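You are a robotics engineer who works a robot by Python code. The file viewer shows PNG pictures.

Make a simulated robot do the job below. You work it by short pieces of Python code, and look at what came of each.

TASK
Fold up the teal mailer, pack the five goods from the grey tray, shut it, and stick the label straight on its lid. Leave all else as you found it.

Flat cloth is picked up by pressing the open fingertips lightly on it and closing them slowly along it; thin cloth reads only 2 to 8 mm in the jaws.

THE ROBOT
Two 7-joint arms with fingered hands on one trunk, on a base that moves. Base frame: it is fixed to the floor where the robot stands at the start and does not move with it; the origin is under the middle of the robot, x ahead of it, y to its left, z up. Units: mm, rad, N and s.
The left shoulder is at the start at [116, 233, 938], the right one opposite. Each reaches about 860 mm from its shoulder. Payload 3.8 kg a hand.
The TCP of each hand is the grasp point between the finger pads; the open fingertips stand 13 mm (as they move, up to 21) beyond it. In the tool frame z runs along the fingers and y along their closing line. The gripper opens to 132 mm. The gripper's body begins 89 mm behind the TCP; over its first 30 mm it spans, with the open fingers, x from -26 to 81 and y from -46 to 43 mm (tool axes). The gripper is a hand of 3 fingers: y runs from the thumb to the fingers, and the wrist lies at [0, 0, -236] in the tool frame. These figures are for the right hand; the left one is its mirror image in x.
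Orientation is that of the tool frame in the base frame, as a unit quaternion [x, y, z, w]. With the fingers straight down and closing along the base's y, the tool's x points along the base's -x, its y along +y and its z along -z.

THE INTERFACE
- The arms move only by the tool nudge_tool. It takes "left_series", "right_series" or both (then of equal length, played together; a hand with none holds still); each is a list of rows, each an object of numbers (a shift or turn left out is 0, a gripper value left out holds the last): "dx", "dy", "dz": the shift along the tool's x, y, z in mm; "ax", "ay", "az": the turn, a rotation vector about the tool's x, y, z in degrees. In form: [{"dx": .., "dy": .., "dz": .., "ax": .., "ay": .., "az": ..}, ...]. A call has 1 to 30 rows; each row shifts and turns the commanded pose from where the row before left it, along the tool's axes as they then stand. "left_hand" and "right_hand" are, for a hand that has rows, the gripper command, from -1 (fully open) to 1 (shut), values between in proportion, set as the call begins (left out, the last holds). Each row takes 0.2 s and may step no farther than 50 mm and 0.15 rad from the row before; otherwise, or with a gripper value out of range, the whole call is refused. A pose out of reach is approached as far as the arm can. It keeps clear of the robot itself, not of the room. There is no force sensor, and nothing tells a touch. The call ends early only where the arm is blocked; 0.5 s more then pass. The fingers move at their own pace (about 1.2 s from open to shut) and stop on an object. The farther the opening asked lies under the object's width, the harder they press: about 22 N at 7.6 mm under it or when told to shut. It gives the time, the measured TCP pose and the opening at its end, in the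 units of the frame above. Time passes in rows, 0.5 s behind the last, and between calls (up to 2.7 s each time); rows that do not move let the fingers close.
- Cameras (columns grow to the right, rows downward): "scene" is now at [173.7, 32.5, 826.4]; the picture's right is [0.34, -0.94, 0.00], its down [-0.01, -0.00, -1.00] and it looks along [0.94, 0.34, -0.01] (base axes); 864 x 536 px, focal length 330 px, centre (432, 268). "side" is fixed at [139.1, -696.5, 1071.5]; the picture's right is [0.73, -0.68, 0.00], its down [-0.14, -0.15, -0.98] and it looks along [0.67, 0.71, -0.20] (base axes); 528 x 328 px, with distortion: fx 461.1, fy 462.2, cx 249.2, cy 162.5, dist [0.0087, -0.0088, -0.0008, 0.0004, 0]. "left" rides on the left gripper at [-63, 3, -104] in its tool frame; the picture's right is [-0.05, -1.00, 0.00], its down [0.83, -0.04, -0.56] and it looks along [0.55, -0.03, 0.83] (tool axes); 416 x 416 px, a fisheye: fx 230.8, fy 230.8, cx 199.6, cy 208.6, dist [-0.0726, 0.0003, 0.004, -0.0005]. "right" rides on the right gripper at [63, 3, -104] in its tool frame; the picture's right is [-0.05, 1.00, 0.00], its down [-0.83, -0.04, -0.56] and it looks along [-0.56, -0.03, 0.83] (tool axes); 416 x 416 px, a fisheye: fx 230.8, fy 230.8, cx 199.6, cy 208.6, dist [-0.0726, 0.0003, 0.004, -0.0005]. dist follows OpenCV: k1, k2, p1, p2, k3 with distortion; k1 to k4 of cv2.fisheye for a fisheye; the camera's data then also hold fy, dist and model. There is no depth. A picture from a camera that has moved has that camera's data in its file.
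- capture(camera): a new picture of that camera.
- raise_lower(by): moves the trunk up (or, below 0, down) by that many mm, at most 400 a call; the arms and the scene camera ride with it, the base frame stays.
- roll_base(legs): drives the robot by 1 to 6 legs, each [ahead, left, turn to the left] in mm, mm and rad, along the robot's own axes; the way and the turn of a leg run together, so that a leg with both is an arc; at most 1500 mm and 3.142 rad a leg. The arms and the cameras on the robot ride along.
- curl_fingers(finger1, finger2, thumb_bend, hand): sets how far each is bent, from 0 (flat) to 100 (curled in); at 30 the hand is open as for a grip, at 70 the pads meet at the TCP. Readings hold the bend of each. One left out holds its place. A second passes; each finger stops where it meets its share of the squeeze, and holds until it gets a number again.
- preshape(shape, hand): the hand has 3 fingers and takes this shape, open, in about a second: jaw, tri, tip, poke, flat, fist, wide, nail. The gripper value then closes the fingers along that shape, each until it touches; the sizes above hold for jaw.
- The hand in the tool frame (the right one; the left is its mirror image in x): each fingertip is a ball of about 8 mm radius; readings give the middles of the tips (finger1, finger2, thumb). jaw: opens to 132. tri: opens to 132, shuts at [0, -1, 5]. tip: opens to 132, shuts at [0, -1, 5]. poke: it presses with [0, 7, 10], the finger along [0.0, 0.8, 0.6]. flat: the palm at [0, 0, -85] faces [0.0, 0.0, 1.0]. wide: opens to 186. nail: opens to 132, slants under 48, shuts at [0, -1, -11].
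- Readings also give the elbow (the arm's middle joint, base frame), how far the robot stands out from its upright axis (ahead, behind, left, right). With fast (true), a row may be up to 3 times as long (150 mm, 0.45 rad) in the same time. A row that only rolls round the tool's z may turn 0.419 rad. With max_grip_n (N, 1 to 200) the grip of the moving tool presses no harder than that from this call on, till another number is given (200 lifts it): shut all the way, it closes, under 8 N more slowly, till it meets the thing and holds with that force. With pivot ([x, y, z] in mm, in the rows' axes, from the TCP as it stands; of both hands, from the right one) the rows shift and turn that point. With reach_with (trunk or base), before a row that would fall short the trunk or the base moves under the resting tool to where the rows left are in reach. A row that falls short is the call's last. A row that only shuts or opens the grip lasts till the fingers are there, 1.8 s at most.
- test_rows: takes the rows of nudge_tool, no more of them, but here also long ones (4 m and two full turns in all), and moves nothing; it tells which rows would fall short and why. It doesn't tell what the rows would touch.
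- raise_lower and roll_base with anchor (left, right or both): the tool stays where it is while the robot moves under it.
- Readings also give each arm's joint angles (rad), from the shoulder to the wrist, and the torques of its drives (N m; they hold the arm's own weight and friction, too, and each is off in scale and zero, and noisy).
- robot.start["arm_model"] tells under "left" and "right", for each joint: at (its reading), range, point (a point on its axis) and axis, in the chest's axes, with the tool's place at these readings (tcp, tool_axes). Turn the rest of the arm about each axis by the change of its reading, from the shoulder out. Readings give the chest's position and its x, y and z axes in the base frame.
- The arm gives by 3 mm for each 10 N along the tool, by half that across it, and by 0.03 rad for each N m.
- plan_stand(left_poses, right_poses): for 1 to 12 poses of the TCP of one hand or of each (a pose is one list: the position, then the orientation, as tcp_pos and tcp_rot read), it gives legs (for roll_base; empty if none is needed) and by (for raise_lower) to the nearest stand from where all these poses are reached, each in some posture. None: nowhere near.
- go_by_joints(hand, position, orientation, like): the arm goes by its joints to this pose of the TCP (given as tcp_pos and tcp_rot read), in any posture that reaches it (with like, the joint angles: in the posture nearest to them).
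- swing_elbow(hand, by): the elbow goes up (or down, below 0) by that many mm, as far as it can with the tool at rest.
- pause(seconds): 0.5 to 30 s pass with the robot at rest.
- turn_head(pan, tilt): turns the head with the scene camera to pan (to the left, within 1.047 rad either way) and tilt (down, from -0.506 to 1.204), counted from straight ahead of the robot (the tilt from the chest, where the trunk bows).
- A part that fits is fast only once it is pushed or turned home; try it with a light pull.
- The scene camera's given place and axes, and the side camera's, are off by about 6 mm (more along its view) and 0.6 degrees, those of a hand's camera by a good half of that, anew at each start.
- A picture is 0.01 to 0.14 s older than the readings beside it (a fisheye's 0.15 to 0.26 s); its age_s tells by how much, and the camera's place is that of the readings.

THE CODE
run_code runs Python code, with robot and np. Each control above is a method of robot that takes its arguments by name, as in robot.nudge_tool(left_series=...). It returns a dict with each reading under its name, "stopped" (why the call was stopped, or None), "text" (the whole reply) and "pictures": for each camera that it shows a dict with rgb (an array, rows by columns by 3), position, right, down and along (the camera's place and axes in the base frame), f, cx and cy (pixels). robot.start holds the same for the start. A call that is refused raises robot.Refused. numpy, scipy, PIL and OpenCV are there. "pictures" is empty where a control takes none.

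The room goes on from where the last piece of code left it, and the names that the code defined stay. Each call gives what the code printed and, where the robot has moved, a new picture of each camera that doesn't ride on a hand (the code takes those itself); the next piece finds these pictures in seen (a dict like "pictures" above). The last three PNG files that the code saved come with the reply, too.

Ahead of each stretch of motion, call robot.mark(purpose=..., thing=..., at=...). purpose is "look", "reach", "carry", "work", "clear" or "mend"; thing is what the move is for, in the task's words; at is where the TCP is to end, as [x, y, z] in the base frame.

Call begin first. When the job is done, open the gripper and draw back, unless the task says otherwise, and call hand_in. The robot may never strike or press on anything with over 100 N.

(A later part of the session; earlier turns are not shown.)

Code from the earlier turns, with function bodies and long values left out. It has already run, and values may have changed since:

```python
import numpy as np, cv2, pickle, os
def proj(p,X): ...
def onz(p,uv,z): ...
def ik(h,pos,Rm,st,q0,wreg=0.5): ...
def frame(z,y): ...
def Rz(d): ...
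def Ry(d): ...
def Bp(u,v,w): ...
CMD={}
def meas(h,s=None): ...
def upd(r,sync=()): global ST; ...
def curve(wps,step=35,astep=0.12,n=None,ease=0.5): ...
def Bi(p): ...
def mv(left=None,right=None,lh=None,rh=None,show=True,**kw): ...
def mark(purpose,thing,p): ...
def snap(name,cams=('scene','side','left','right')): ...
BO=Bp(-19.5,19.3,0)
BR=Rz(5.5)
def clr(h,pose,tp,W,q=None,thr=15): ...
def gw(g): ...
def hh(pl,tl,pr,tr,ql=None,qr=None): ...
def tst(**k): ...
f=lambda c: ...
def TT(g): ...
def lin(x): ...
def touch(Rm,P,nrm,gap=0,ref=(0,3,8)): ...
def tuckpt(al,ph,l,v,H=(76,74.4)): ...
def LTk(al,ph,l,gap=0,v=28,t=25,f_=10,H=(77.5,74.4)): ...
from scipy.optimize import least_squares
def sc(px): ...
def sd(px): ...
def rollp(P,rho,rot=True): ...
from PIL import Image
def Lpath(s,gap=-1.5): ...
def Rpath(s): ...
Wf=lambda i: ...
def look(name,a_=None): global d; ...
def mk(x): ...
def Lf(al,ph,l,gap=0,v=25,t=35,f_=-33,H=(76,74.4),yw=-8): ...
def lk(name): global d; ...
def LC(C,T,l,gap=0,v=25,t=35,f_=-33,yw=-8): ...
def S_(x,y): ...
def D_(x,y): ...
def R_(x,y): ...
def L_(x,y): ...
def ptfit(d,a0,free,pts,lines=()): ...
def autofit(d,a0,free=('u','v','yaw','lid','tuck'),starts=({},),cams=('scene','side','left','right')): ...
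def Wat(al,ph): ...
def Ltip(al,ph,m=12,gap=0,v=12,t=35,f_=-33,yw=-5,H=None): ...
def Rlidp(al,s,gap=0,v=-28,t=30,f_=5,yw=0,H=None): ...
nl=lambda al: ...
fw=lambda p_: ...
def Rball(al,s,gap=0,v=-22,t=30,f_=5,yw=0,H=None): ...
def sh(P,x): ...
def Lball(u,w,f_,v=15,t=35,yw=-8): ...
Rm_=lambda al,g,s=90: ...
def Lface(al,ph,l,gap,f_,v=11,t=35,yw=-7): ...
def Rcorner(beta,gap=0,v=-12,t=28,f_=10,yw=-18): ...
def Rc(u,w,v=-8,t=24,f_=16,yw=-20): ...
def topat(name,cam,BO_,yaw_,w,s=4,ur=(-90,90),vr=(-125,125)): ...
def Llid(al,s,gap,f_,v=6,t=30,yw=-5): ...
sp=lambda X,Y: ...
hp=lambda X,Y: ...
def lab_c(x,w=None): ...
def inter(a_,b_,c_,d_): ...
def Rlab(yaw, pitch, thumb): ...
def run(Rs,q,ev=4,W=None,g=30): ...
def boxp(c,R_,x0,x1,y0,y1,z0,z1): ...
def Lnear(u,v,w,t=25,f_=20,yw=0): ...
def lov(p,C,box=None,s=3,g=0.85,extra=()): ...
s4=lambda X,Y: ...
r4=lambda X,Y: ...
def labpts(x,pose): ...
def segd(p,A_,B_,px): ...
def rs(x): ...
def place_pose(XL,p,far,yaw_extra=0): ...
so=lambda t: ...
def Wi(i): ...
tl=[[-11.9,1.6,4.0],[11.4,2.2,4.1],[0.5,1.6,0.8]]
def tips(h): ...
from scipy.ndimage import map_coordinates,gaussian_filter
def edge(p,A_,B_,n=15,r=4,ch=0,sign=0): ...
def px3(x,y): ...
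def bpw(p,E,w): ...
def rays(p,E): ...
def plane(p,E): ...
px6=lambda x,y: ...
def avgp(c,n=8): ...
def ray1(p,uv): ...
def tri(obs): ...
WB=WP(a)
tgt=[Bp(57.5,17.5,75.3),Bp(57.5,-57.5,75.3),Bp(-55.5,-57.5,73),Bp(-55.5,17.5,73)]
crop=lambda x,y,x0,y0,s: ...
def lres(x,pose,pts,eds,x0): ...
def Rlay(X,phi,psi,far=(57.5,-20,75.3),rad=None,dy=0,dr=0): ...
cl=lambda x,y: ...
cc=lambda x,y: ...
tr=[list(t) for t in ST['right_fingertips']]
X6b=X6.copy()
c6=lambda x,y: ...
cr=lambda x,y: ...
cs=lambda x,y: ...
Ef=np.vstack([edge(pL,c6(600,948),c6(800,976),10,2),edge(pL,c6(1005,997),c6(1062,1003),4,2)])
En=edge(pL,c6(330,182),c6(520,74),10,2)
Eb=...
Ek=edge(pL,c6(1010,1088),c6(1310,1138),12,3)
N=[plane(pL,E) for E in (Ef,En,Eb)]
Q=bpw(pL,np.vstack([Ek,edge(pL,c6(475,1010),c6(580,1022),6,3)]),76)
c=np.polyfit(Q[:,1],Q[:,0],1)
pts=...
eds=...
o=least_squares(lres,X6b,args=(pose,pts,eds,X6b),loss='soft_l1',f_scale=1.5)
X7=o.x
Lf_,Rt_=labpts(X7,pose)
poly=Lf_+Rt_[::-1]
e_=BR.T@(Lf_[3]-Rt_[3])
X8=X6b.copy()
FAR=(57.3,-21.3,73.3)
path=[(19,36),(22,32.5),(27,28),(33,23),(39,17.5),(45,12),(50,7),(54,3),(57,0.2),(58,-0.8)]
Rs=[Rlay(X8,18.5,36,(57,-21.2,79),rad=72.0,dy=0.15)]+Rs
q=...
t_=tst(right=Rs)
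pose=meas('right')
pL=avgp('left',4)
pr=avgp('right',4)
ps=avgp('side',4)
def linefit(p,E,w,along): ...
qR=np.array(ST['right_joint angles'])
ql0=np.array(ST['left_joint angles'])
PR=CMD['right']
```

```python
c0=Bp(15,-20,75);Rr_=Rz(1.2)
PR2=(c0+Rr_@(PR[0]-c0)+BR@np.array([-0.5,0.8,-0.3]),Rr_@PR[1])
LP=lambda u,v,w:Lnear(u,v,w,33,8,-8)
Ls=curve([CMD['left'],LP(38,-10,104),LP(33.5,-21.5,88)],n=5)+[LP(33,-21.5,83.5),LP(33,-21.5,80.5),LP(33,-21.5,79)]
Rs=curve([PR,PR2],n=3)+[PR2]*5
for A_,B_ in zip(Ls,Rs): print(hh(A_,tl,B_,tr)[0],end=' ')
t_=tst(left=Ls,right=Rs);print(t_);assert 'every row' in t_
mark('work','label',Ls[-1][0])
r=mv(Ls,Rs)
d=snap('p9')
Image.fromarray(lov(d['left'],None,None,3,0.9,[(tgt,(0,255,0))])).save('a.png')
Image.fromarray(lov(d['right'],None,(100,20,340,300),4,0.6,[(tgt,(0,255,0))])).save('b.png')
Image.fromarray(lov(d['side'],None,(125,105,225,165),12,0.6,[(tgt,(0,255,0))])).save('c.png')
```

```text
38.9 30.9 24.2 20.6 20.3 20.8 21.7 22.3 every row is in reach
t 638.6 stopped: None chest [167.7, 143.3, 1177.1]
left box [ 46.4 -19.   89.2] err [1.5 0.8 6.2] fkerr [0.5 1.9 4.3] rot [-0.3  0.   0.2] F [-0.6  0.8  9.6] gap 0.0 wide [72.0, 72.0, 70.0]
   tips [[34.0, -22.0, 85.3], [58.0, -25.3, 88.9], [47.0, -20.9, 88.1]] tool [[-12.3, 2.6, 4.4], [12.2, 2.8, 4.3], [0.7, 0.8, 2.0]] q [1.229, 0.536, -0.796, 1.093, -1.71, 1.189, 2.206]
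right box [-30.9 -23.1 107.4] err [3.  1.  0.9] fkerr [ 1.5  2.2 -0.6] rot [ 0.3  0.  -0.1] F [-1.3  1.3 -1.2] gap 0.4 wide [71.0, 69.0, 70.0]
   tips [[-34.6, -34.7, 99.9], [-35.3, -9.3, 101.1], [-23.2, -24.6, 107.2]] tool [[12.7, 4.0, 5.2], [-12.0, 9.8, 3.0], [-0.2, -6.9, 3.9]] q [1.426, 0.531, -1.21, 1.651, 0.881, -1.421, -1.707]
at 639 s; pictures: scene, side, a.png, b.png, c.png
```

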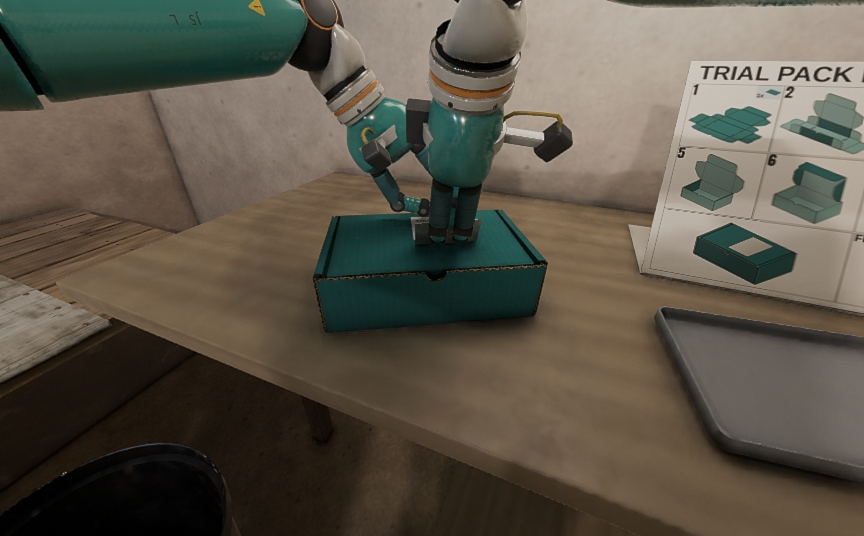

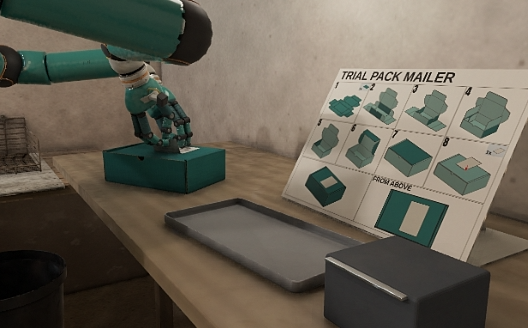

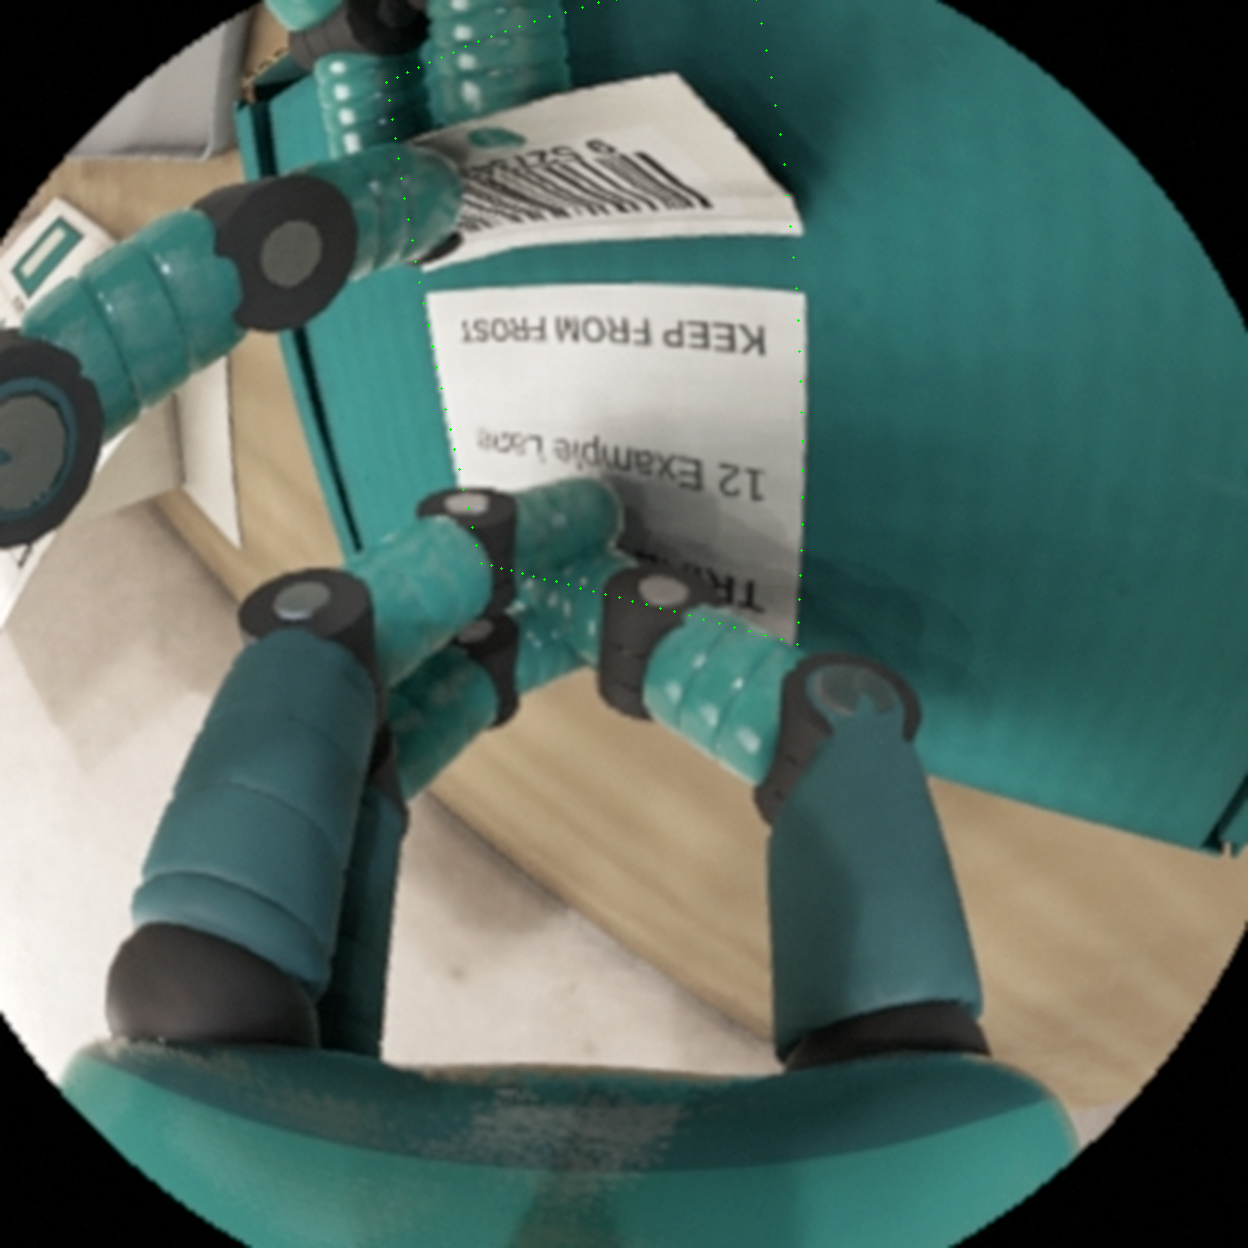

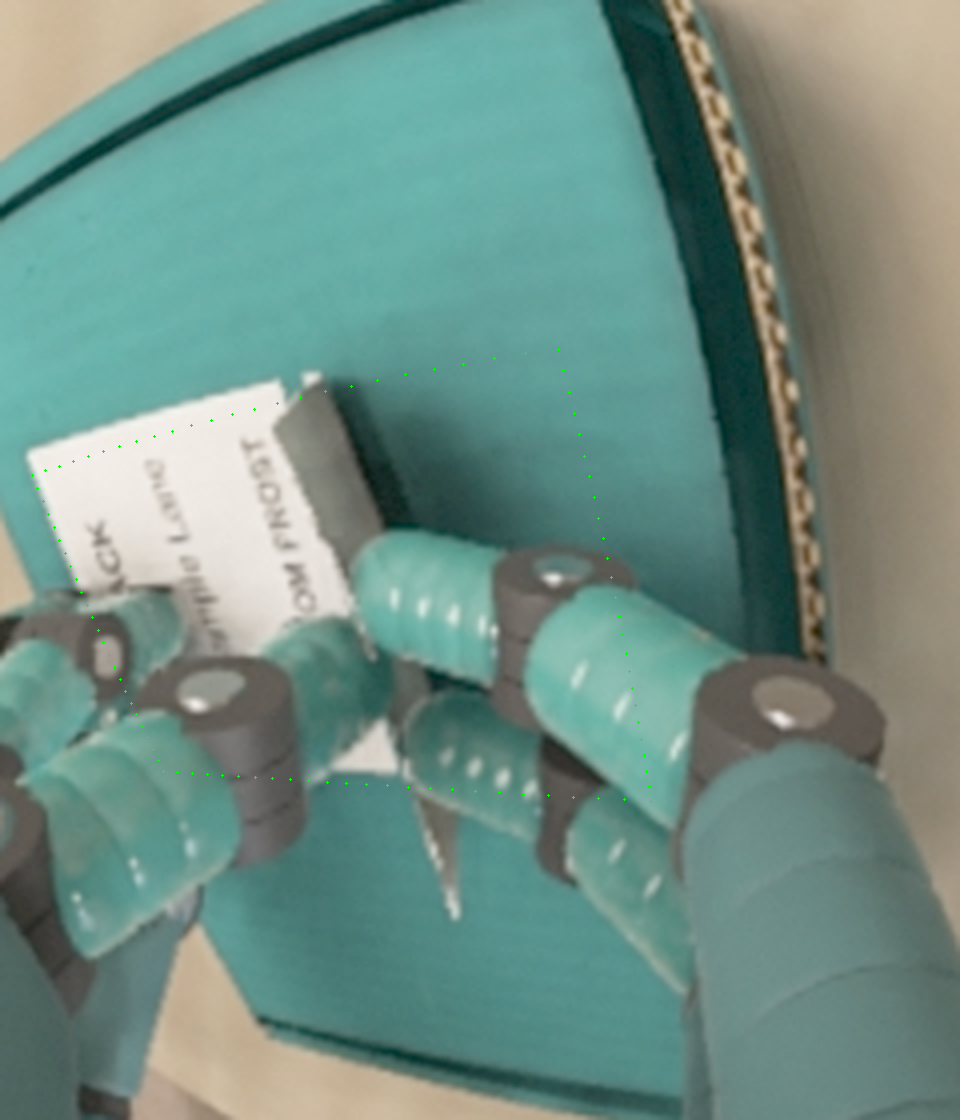

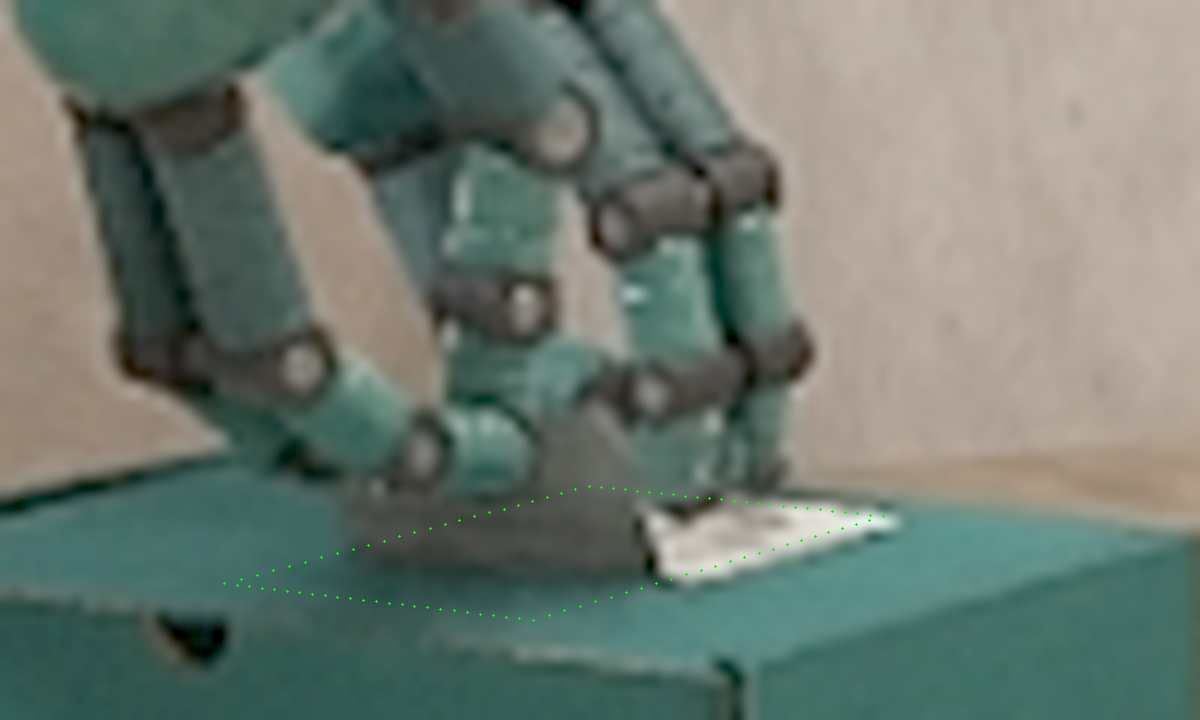

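```python
pL=d['left'];pr=d['right'];c4=lambda x,y:crop(x,y,100,20,4)
print('L: left',linefit(pL,edge(pL,px3(806,305),px3(797,625),14,2),75.0,'u'),'right',linefit(pL,edge(pL,px3(429,303),px3(457,470),10,2),75.0,'u'),'hinge',linefit(pL,edge(pL,px3(450,291),px3(790,292),14,3),75.0,'v'))
print('L: back',linefit(pL,edge(pL,px3(945,780),px3(1195,847),12,3),76,'v'))
print('R: right',linefit(pr,edge(pr,c4(40,448),c4(270,382),12,2),75,'u'))
print(f(clr('right',CMD['right'],TT(14),WB,None,20)))
mark('clear','label',CMD['right'][0])
r=mv(None,[CMD['right']]*2,None,gw(12))
d=snap('p10')
Image.fromarray(lov(d['left'],None,None,3,0.9,[(tgt,(0,255,0))])).save('a.png')
Image.fromarray(lov(d['right'],None,(100,20,340,300),4,0.6,[(tgt,(0,255,0))])).save('b.png')
Image.fromarray(lov(d['side'],None,(125,105,225,165),12,0.6,[(tgt,(0,255,0))])).save('c.png')
```

```text
L: left (-2.3, 17.7) right (-4.69, -58.4) hinge (-1.99, -4.6)
L: back (-0.38, 79.0)
R: right (-1.25, -62.2)
{'lid': (16.5, 'f1.14')}
t 640.9 stopped: None chest [167.8, 143.2, 1177.1]
left box [ 46.4 -19.2  89.3] err [1.5 0.6 6.3] fkerr [1.4 1.3 5.1] rot [-0.6 -0.   0.3] F [-1.   1.8  8.5] gap 0.0 wide [72.0, 72.0, 70.0]
   tips [[34.1, -22.2, 85.4], [58.1, -25.6, 89.0], [47.1, -21.1, 88.2]] tool [[-12.3, 2.6, 4.4], [12.2, 2.8, 4.3], [0.7, 0.8, 2.0]] q [1.227, 0.536, -0.792, 1.093, -1.709, 1.185, 2.203]
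right box [-32.3 -22.6 108.3] err [1.7 1.4 1.8] fkerr [2.1 2.6 1.4] rot [ 0.3  0.  -0.1] F [-1.7  0.1 -0.5] gap 15.6 wide [66.0, 63.0, 66.0]
   tips [[-44.2, -31.2, 95.9], [-43.7, -6.4, 94.4], [-17.6, -26.0, 111.0]] tool [[11.9, 14.1, 5.5], [-12.2, 20.0, 6.3], [-0.1, -14.6, 4.7]] q [1.428, 0.532, -1.208, 1.653, 0.881, -1.421, -1.707]
at 641 s; pictures: scene, side, a.png, b.png, c.png
```

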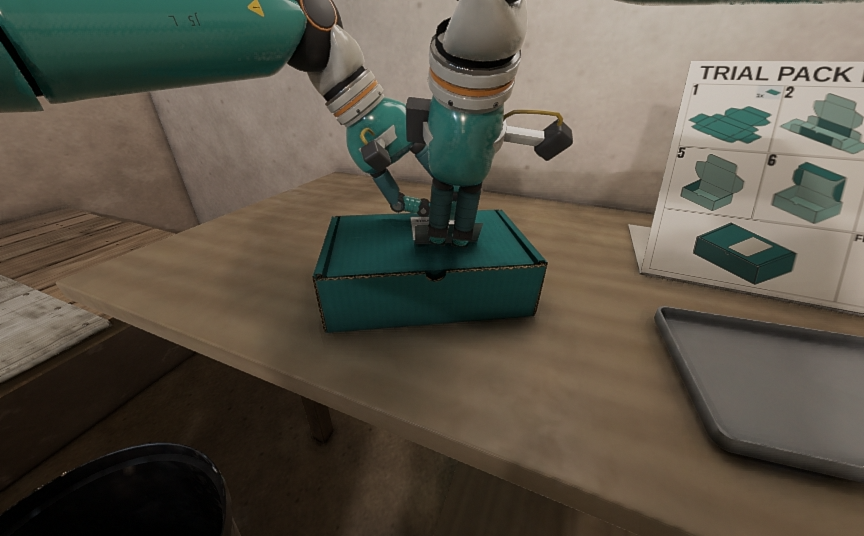

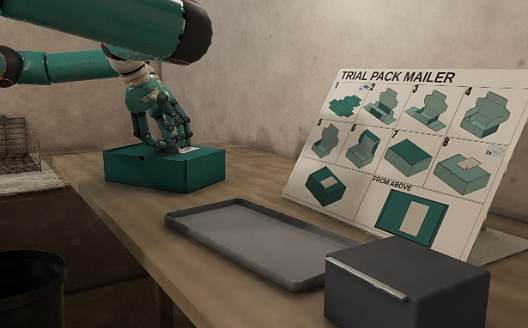

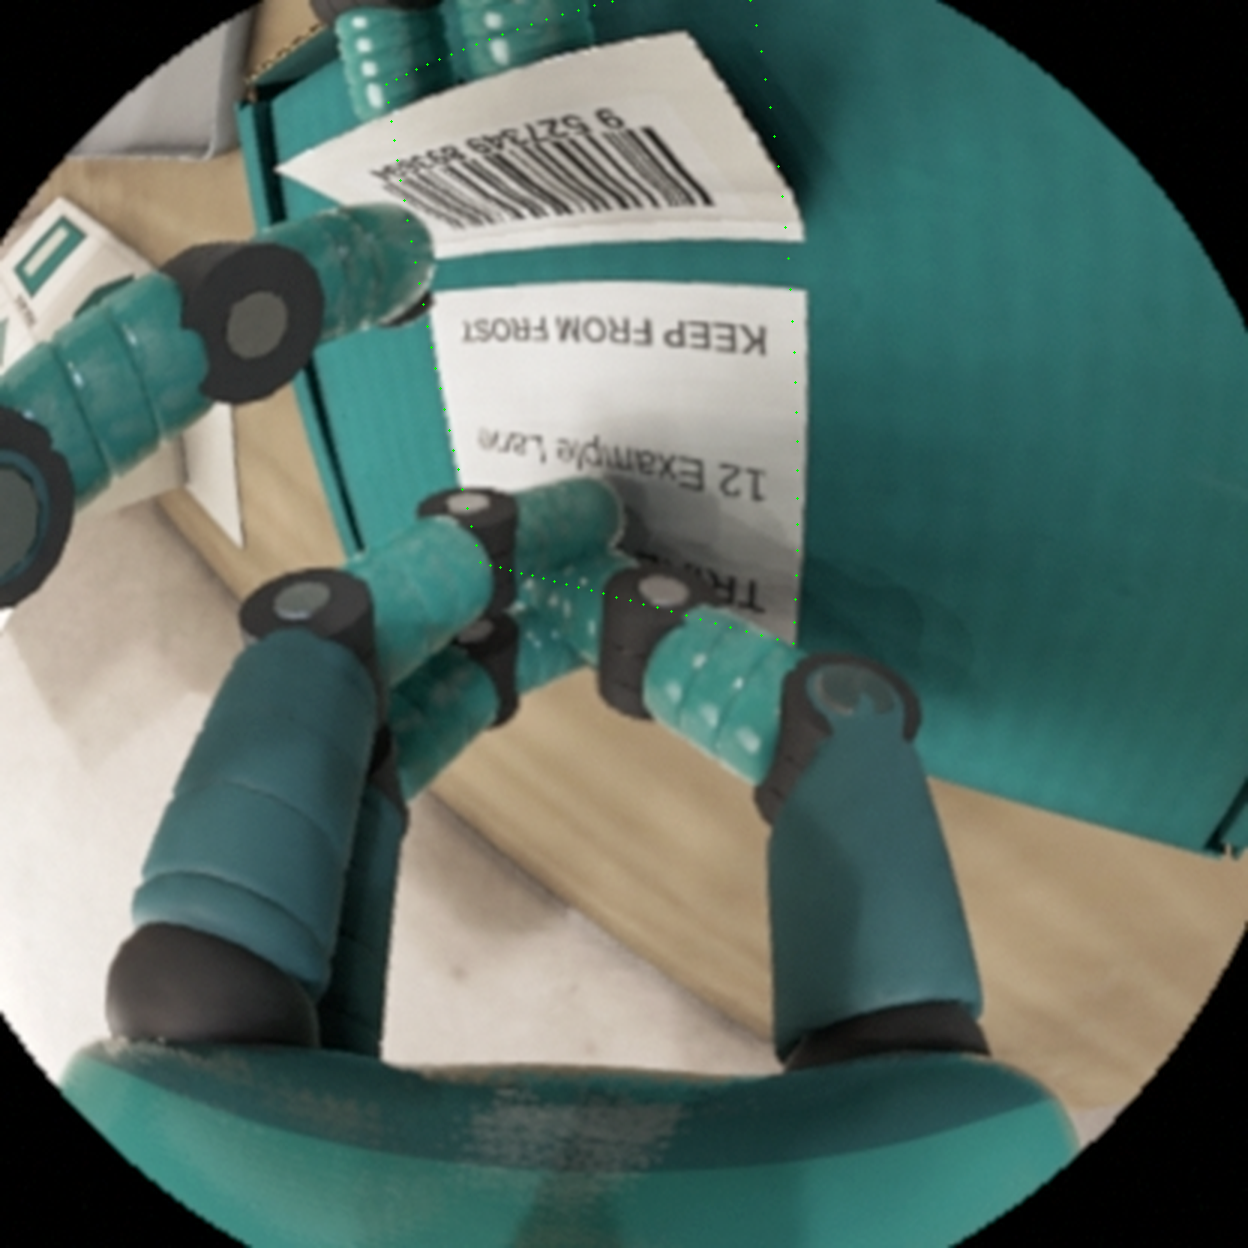

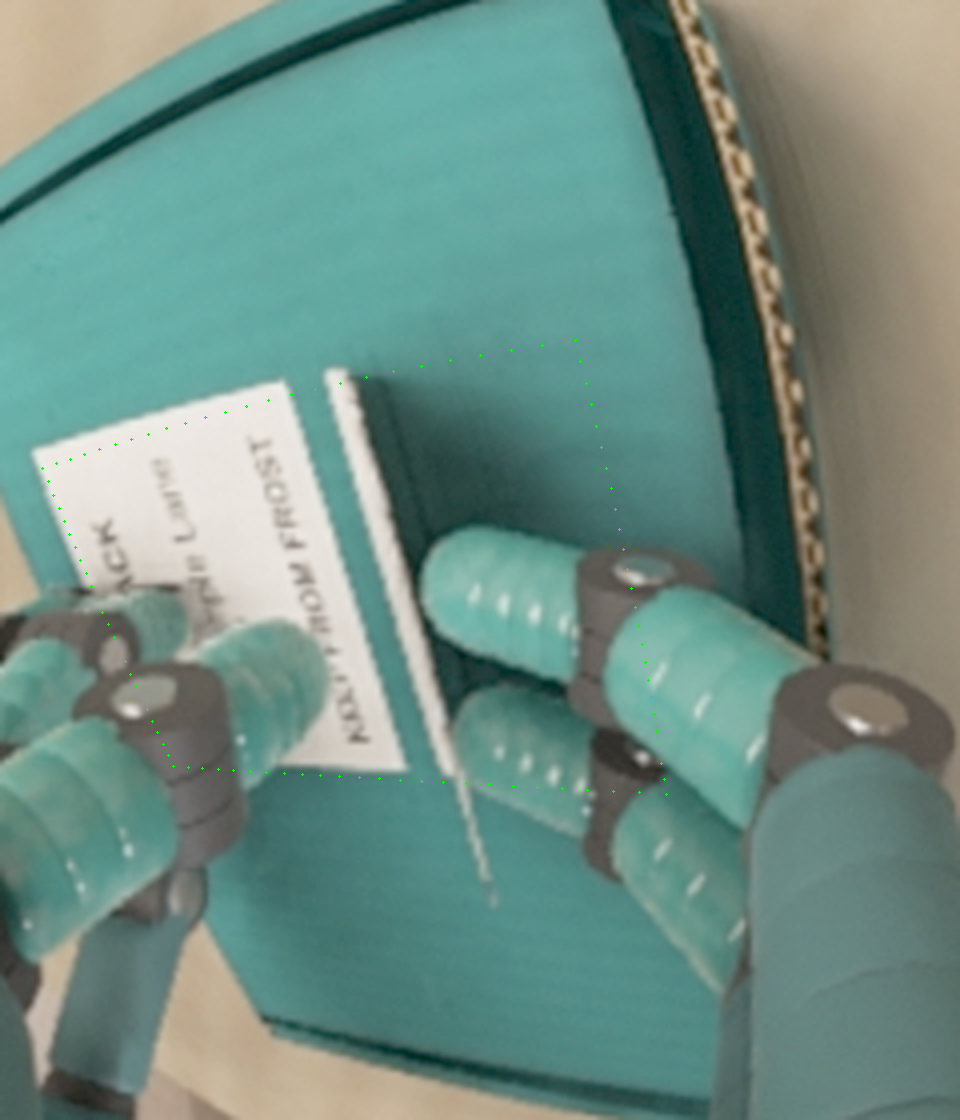

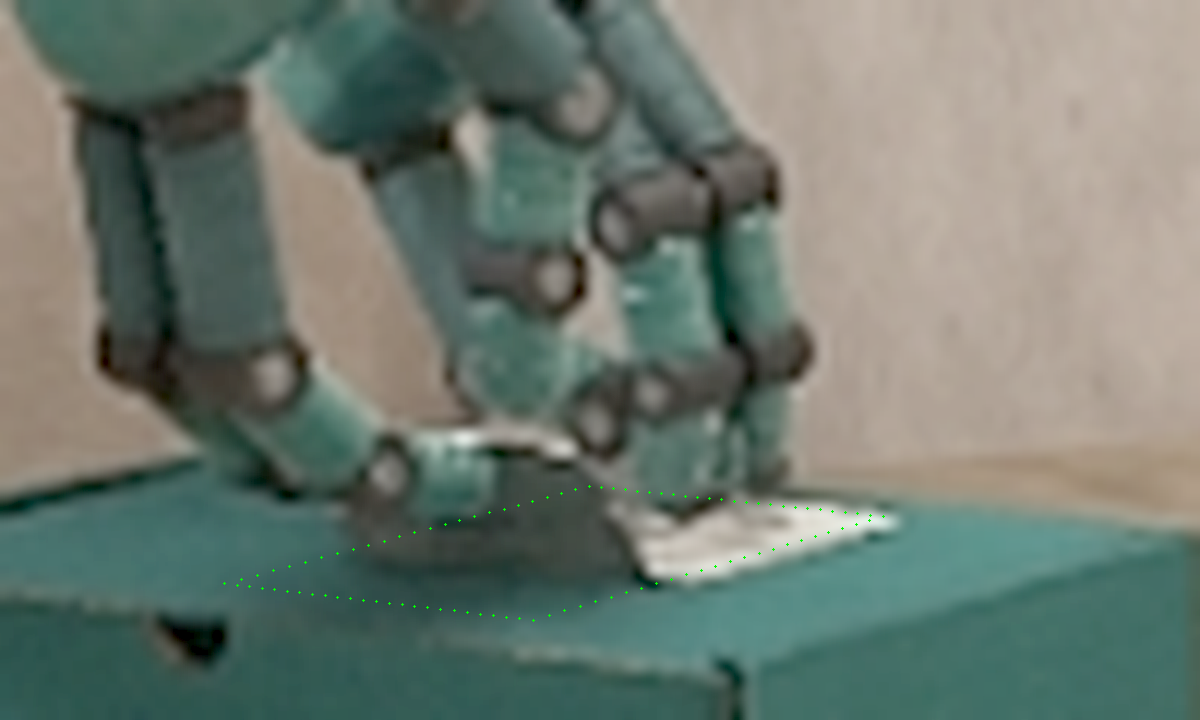

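```python
tr2=[list(t) for t in ST['right_fingertips']]
R0=CMD['right']
Rs=[sh(R0,x) for x in ([-3,0,-1.5],[-8,0,-3.5],[-13,0,-4.5],[-19,0,-4.5],[-25,0,-3],[-29,0,0])]
for P in Rs: print(f(clr('right',P,tr2,WB,None,12)))
mark('clear','label',Rs[-1][0])
r=mv(None,Rs)
d=snap('p11')
Image.fromarray(lov(d['left'],None,None,3,0.9,[(tgt,(0,255,0))])).save('a.png')
Image.fromarray(lov(d['right'],None,(60,0,340,300),4,0.6,[(tgt,(0,255,0))])).save('b.png')
Image.fromarray(lov(d['side'],None,(125,105,225,165),12,0.6,[(tgt,(0,255,0))])).save('c.png')
```

```text
{}
{'lid': (11.9, 'f2.14')}
{'lid': (11.2, 'f2.14')}
{'f': (9.8, 'f2.13'), 'lid': (11.6, 'f2.14')}
{'f': (8.0, 'f2.14')}
{'f': (9.3, 'f2.14')}
t 643.3 stopped: None chest [167.9, 143.2, 1177.1]
left box [ 46.4 -19.3  89.3] err [1.5 0.5 6.3] fkerr [1.5 1.2 5.1] rot [-0.6 -0.   0.3] F [-0.7  1.4  8.1] gap 0.0 wide [72.0, 72.0, 70.0]
   tips [[34.0, -22.3, 85.4], [58.0, -25.6, 89.0], [47.0, -21.2, 88.2]] tool [[-12.3, 2.6, 4.4], [12.2, 2.8, 4.3], [0.7, 0.8, 2.0]] q [1.227, 0.536, -0.792, 1.093, -1.709, 1.185, 2.203]
right box [-60.7 -22.5 107.4] err [2.3 1.6 0.9] fkerr [2.3 1.7 1.1] rot [ 0.3  0.  -0.2] F [-1.4  0.1 -0.6] gap 13.6 wide [66.0, 66.0, 66.0]
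   tips [[-72.7, -31.0, 95.0], [-67.8, -7.5, 96.8], [-46.0, -25.9, 110.1]] tool [[11.9, 14.1, 5.5], [-12.1, 14.5, 5.4], [-0.1, -14.6, 4.7]] q [1.407, 0.567, -1.213, 1.778, 0.864, -1.471, -1.634]
at 644 s; pictures: scene, side, a.png, b.png, c.png
```

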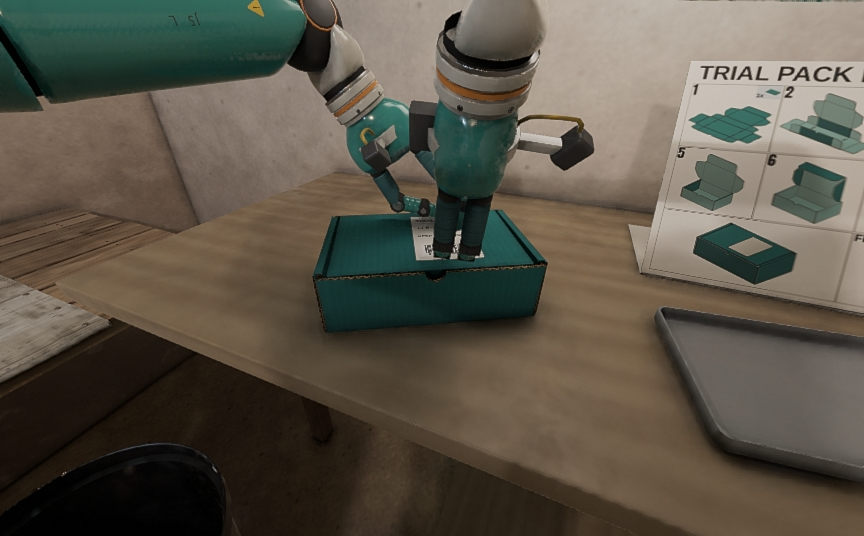

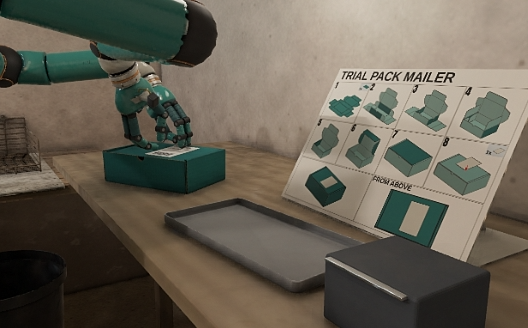

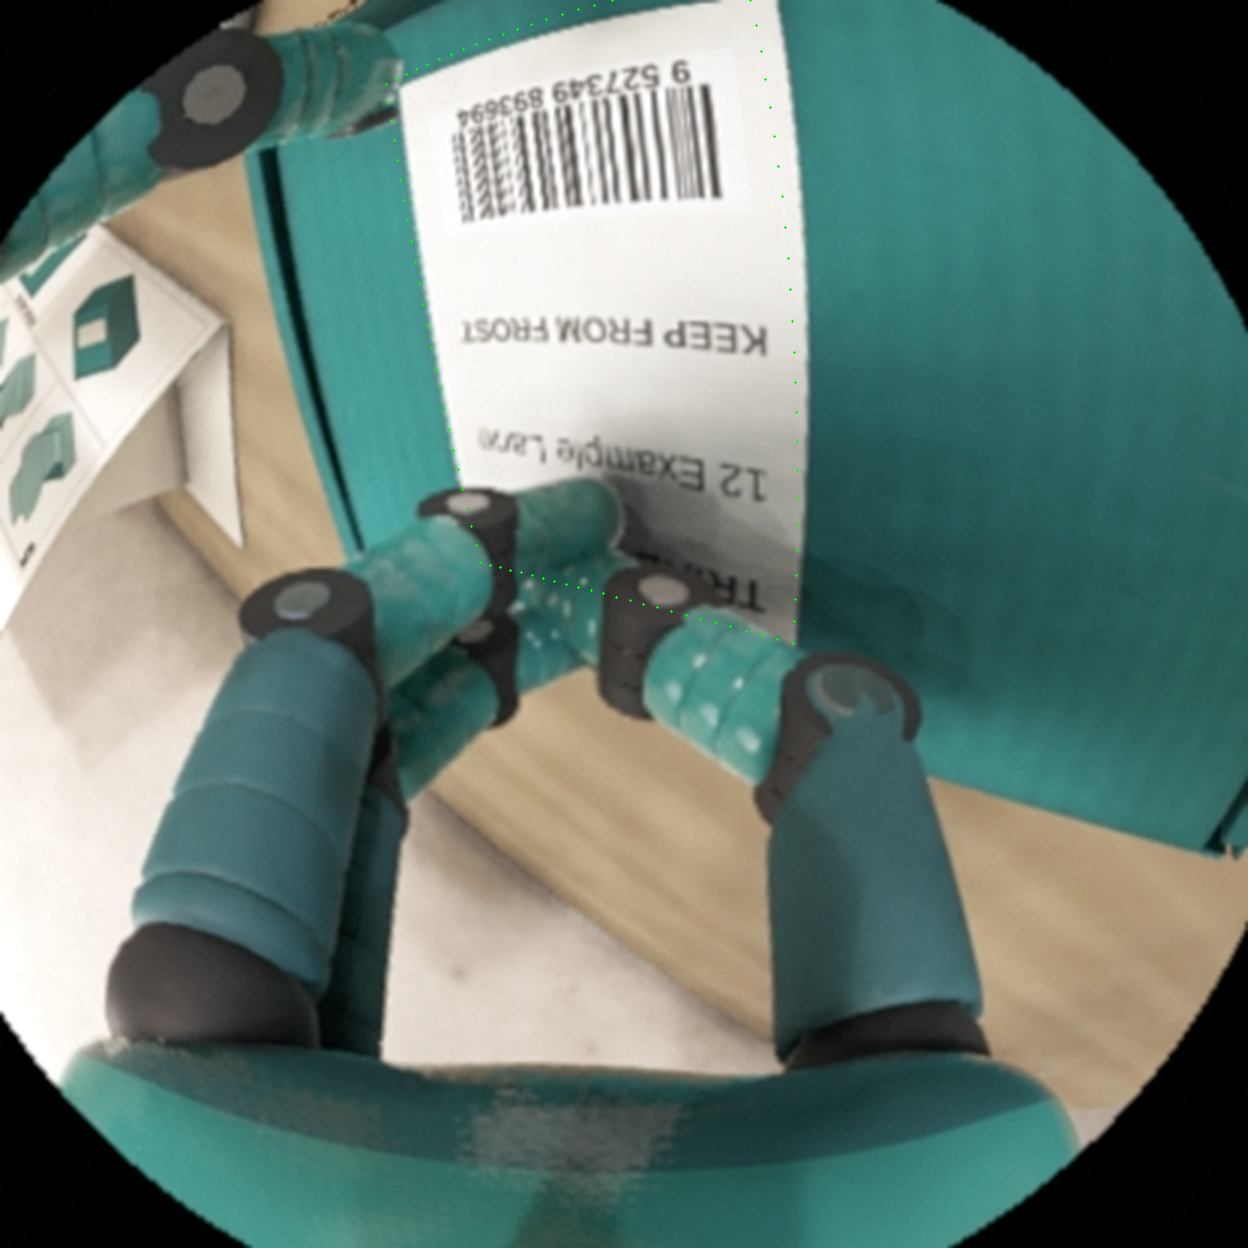

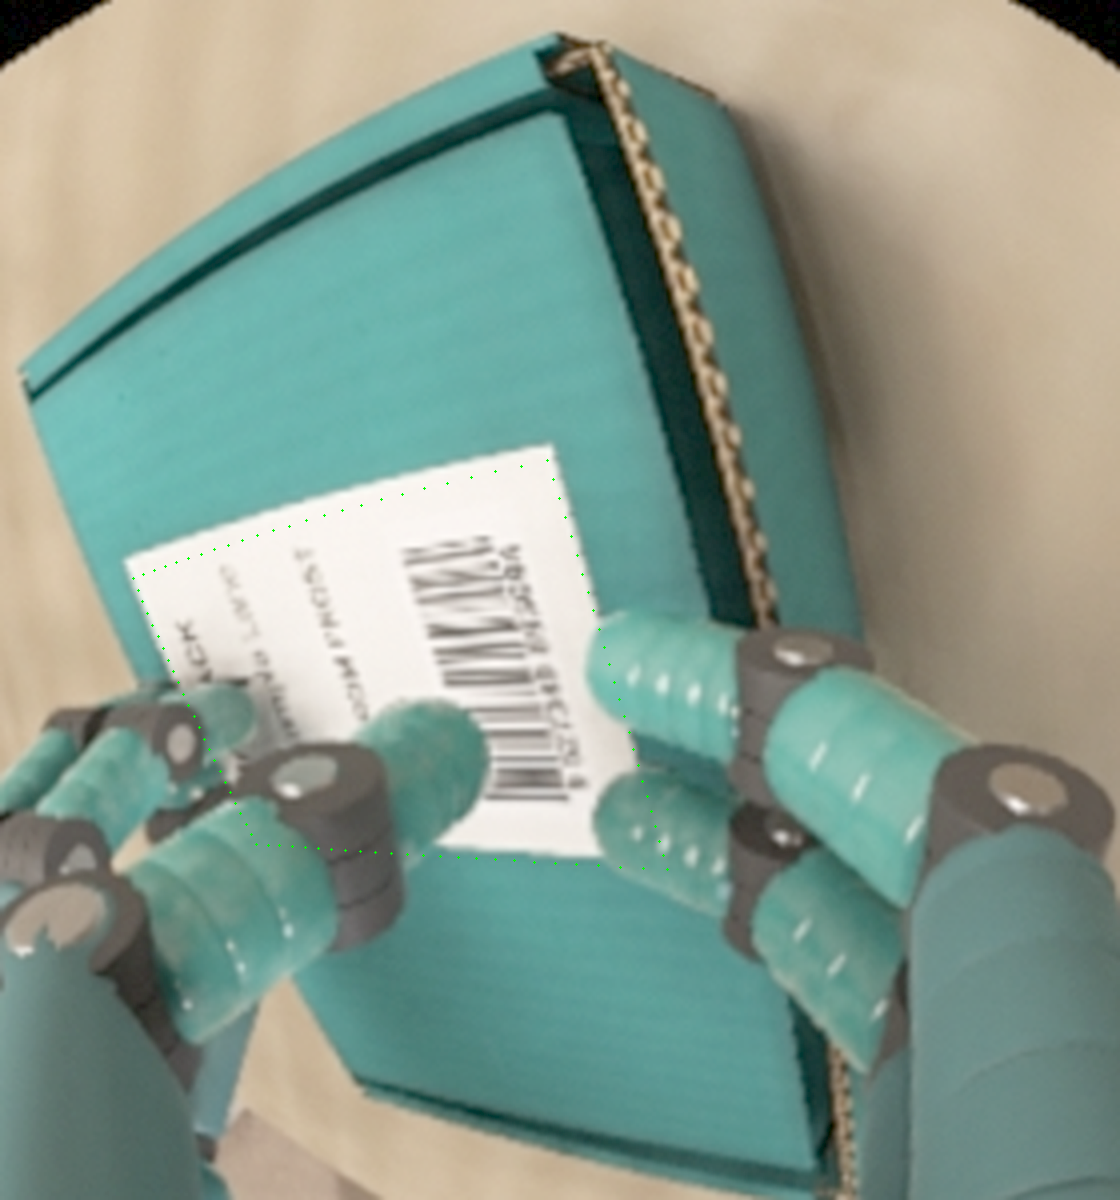

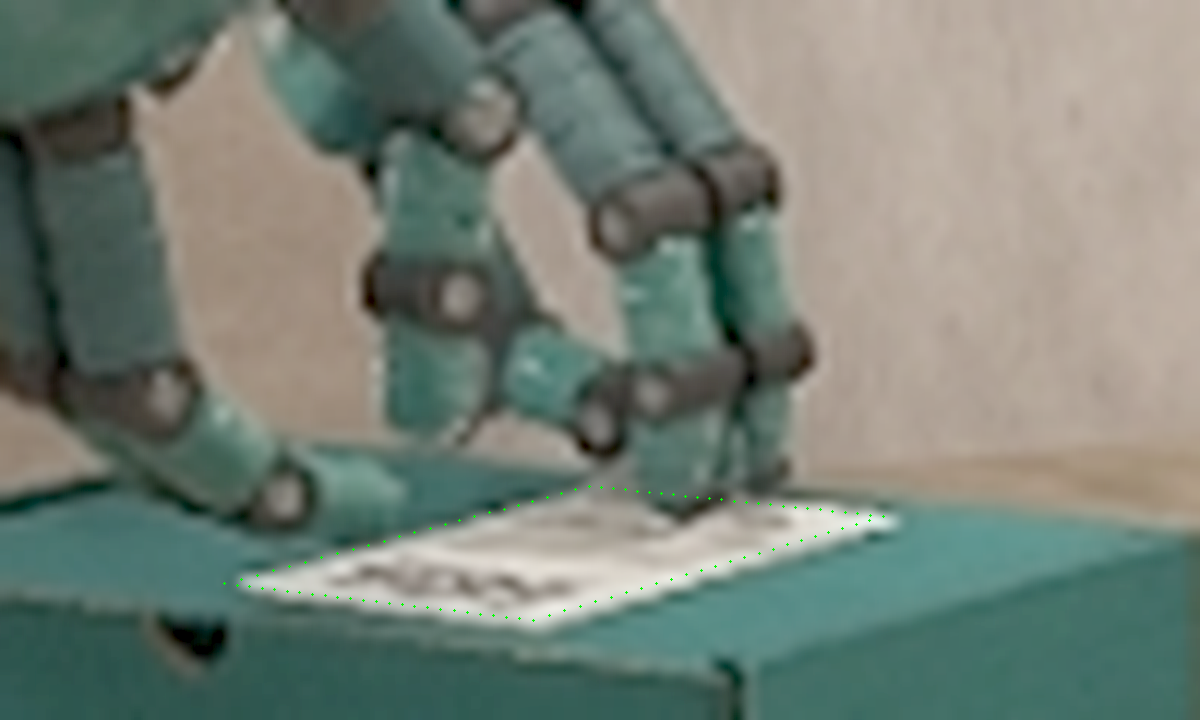

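```python
pr=avgp('right',6);pL=avgp('left',6);c4=lambda x,y:crop(x,y,60,0,4)
def onlid(p,E,w0=75.7,sl=0.03):
    out=[]
    for e in np.atleast_2d(E):
        w=74
        for _ in range(3):
            q=Bi(np.ravel(onz(p,e,BO[2]+w)));w=w0-(75-q[0])*sl
        out.append(q)
    return np.array(out)
def lf(p,E,along):
    Q=onlid(p,E)
    if along=='v': c=np.polyfit(Q[:,1],Q[:,0],1);return round(float(np.degrees(np.arctan(-c[0]))),2),round(float(np.polyval(c,-20)),1),round(float(np.std(Q[:,0]-np.polyval(c,Q[:,1]))),2)
    c=np.polyfit(Q[:,0],Q[:,1],1);return round(float(np.degrees(np.arctan(c[0]))),2),round(float(np.polyval(c,0)),1),round(float(np.std(Q[:,1]-np.polyval(c,Q[:,0]))),2)
def edgew(p,A_,B_,along,n=14,r=1.6,ch=0,sign=0):
    """edge search along the projected box-frame line A-B"""
    im=gaussian_filter(p['rgb'][...,ch].astype(float),0.5);out=[];A_=np.array(A_,float);B_=np.array(B_,float);nn=np.array([0,1.,0]) if along=='u' else np.array([1.,0,0])
    for s in np.linspace(0,1,n):
        c=A_+(B_-A_)*s;k=np.linspace(-r,r,61);X=np.array([np.ravel(proj(p,Bp(*(c+kk*nn)))) for kk in k])
        g=np.gradient(map_coordinates(im,[X[:,1],X[:,0]],order=3));g=np.abs(g) if sign==0 else g*sign
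        out.append(X[g.argmax()])
    return np.array(out)
wl=lambda u:75.7-(75-u)*0.03
P_=lambda u,v:(u,v,wl(u))
print('R cam: label right',lf(pr,edgew(pr,P_(-50,-61),P_(52,-62),'u',20,5,0,1),'u'),'lid right',lf(pr,edgew(pr,P_(-65,-111),P_(68,-111),'u',20,5,1,1),'u'))
print('R cam: label near',lf(pr,edgew(pr,P_(-55,-57),P_(-55,-35),'v',10,5,0,1),'v'),'lid front',lf(pr,edgew(pr,P_(-75,-103),P_(-75,-40),'v',14,5,1,1),'v'))
print('R cam: label far',lf(pr,edgew(pr,P_(59,-58),P_(59,-32),'v',10,5,0,-1),'v'),'lid back',lf(pr,edgew(pr,P_(77,-103),P_(77,-40),'v',14,5,0,1),'v'))
print('L cam: label left',lf(pL,edgew(pL,P_(-50,20),P_(50,18),'u',20,5,0,-1),'u'),'label right',lf(pL,edgew(pL,P_(-45,-55),P_(35,-57),'u',20,5,0,1),'u'),'lid right',lf(pL,edgew(pL,P_(-45,-108),P_(60,-110),'u',20,5,1,1),'u'))
print('L cam: label near',lf(pL,edgew(pL,P_(-53,-50),P_(-53,0),'v',14,5,0,1),'v'),'lid back',lf(pL,edgew(pL,P_(79,50),P_(79,105),'v',14,5,0,1),'v'))
```

```text
R cam: label right (-1.49, -61.2, 0.11) lid right (0.02, -110.4, 0.08)
R cam: label near (-1.21, -55.1, 0.12) lid front (-0.29, -73.5, 0.09)
R cam: label far (-1.49, 59.5, 0.24) lid back (-0.13, 75.4, 0.09)
L cam: label left (-1.62, 19.4, 0.08) label right (-2.01, -57.0, 0.12) lid right (-0.7, -104.8, 0.17)
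L cam: label near (-0.37, -53.3, 1.37) lid back (-0.22, 79.4, 0.04)
at 647 s; pictures: none, as the robot has not moved
```

```python
R0=CMD['right']
RE=(Bp(-135,-175,215),BR@Rz(8)@Ry(52)@frame((1,0,0),(0,0,-1)))
Rs=curve([R0,sh(R0,[-22,-22,38]),RE],n=10)
LW_=lambda u,v,dw=0,t=30:Lnear(u,v,79.6-(33-u)*0.04+dw,t,8,-8)
Ls=[CMD['left']]*2+[LW_(u,-21.5,0,t) for u,t in ((29,32.5),(21,32),(11,31),(0,30),(-11,30),(-22,30),(-32,30),(-40,30),(-44,30))]
Rs=Rs+[Rs[-1]]*(len(Ls)-len(Rs))
ql=np.array(ST['left_joint angles']);qr=np.array(ST['right_joint angles'])
for A_,B_ in zip(Ls,Rs):
    ql,e=ik('left',*A_,ST,ql,0.5);qr,e2=ik('right',*B_,ST,qr,0.5)
    print(Bi(A_[0]).round(0),ql[4:],round(e,1),f(clr('left',A_,tl,WB,ql,6)),'|',Bi(B_[0]).round(0),qr[4:],round(e2,1),f(clr('right',B_,TT(13),WB,qr,15)),hh(A_,tl,B_,TT(13),ql,qr)[0])
t_=tst(left=Ls,right=Rs);print(t_)
```

```text
[ 45. -20.  83.] [-1.71  1.19  2.2 ] 0.0 {'lid': (-3.1, 'f1.14')} | [-69. -29. 118.] [ 0.88 -1.5  -1.63] 0.0 {} 55.9
[ 45. -20.  83.] [-1.71  1.19  2.2 ] 0.0 {'lid': (-3.1, 'f1.14')} | [-78. -37. 132.] [ 0.91 -1.52 -1.62] 0.0 {} 66.8
[ 41. -20.  83.] [-1.73  1.19  2.23] 0.0 {'lid': (-2.4, 'f1.14')} | [-86. -48. 147.] [ 0.94 -1.54 -1.63] 0.0 {} 73.3
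[ 33. -20.  83.] [-1.74  1.19  2.27] 0.0 {'lid': (-2.3, 'f1.14')} | [-93. -64. 161.] [ 0.95 -1.52 -1.67] 0.0 {} 79.3
[ 23. -20.  83.] [-1.76  1.2   2.32] 0.0 {'lid': (-2.1, 'f1.14')} | [-101.  -82.  175.] [ 0.96 -1.5  -1.73] 0.0 {} 88.7
[ 12. -20.  82.] [-1.79  1.21  2.37] 0.0 {'lid': (-1.9, 'f1.14')} | [-109. -102.  188.] [ 0.98 -1.46 -1.8 ] 0.0 {} 101.6
[  1. -20.  82.] [-1.8   1.21  2.42] 0.0 {'lid': (-1.7, 'f1.14')} | [-117. -123.  198.] [ 1.   -1.4  -1.88] 0.0 {} 117.1
[-10. -20.  82.] [-1.82  1.21  2.46] 0.0 {'lid': (-1.5, 'f1.14')} | [-124. -143.  206.] [ 1.02 -1.34 -1.96] 0.0 {} 132.4
[-20. -20.  81.] [-1.83  1.21  2.49] 0.0 {'lid': (-1.4, 'f1.14')} | [-130. -161.  212.] [ 1.04 -1.28 -2.03] 0.0 {} 144.6
[-28. -20.  81.] [-1.84  1.21  2.52] 0.0 {'lid': (-1.2, 'f1.14')} | [-135. -175.  215.] [ 1.06 -1.22 -2.09] 0.0 {} 154.3
[-32. -20.  81.] [-1.85  1.21  2.53] 0.0 {'lid': (-1.2, 'f1.14')} | [-135. -175.  215.] [ 1.06 -1.22 -2.09] 0.0 {} 152.2
every row is in reach
at 649 s; pictures: scene, side
```

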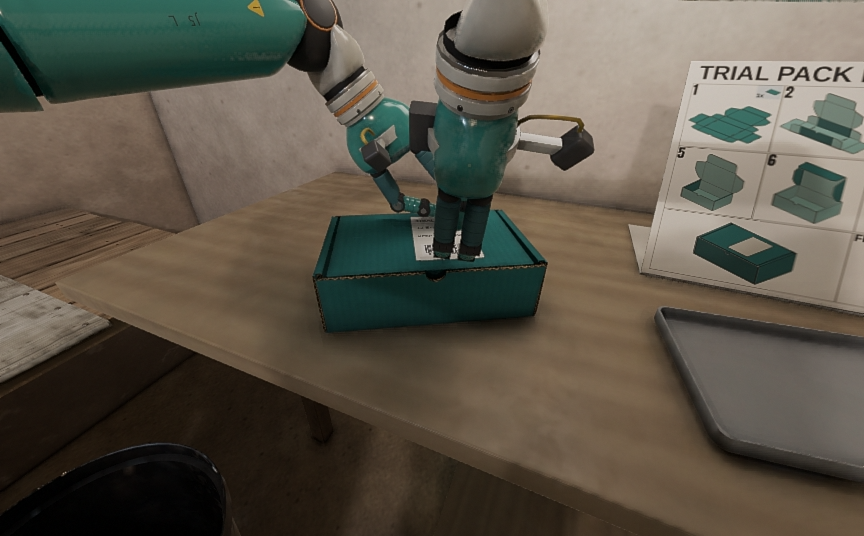

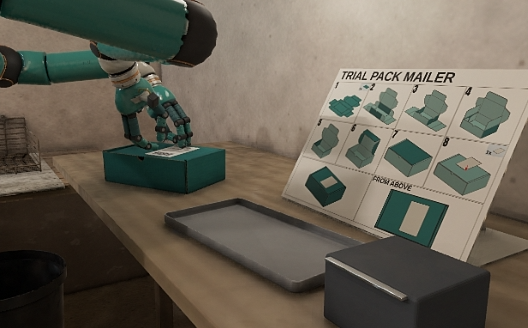

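```python
mark('work','label',Ls[-1][0])
r=mv(Ls,Rs)
d=snap('p12')
Image.fromarray(lov(d['left'],None,None,3,0.9,[(tgt,(0,255,0))])).save('a.png')
Image.fromarray(lov(d['scene'],None,(290,150,570,345),5,0.7,[(tgt,(0,255,0))])).save('b.png')
Image.fromarray(lov(d['right'],None,None,3,0.7,[(tgt,(0,255,0))])).save('c.png')
```

```text
t 652.0 stopped: None chest [167.7, 142.7, 1178.1]
left box [-31.7 -19.3  86.9] err [0.4 0.6 6.2] fkerr [0.8 1.7 6.5] rot [-0.7  0.   0.2] F [ 2.7 -1.   7.3] gap 0.0 wide [72.0, 72.0, 70.0]
   tips [[-44.1, -22.2, 82.7], [-20.1, -25.6, 86.4], [-31.1, -21.2, 85.7]] tool [[-12.3, 2.6, 4.4], [12.2, 2.8, 4.3], [0.7, 0.8, 2.0]] q [1.136, 0.637, -0.85, 1.511, -1.84, 1.203, 2.536]
right box [-133.7 -173.8  215.3] err [1.3 1.2 0.3] fkerr [0.5 1.7 0.9] rot [ 0.1  0.2 -0.1] F [-1.6 -0.5 -0.9] gap 13.6 wide [66.0, 66.0, 66.0]
   tips [[-139.8, -186.6, 202.3], [-143.4, -162.9, 202.2], [-119.5, -171.7, 220.5]] tool [[11.9, 14.1, 5.5], [-12.1, 14.5, 5.4], [-0.1, -14.6, 4.7]] q [1.314, 1.276, -1.012, 2.304, 1.056, -1.229, -2.086]
at 652 s; pictures: scene, side, a.png, b.png, c.png
```

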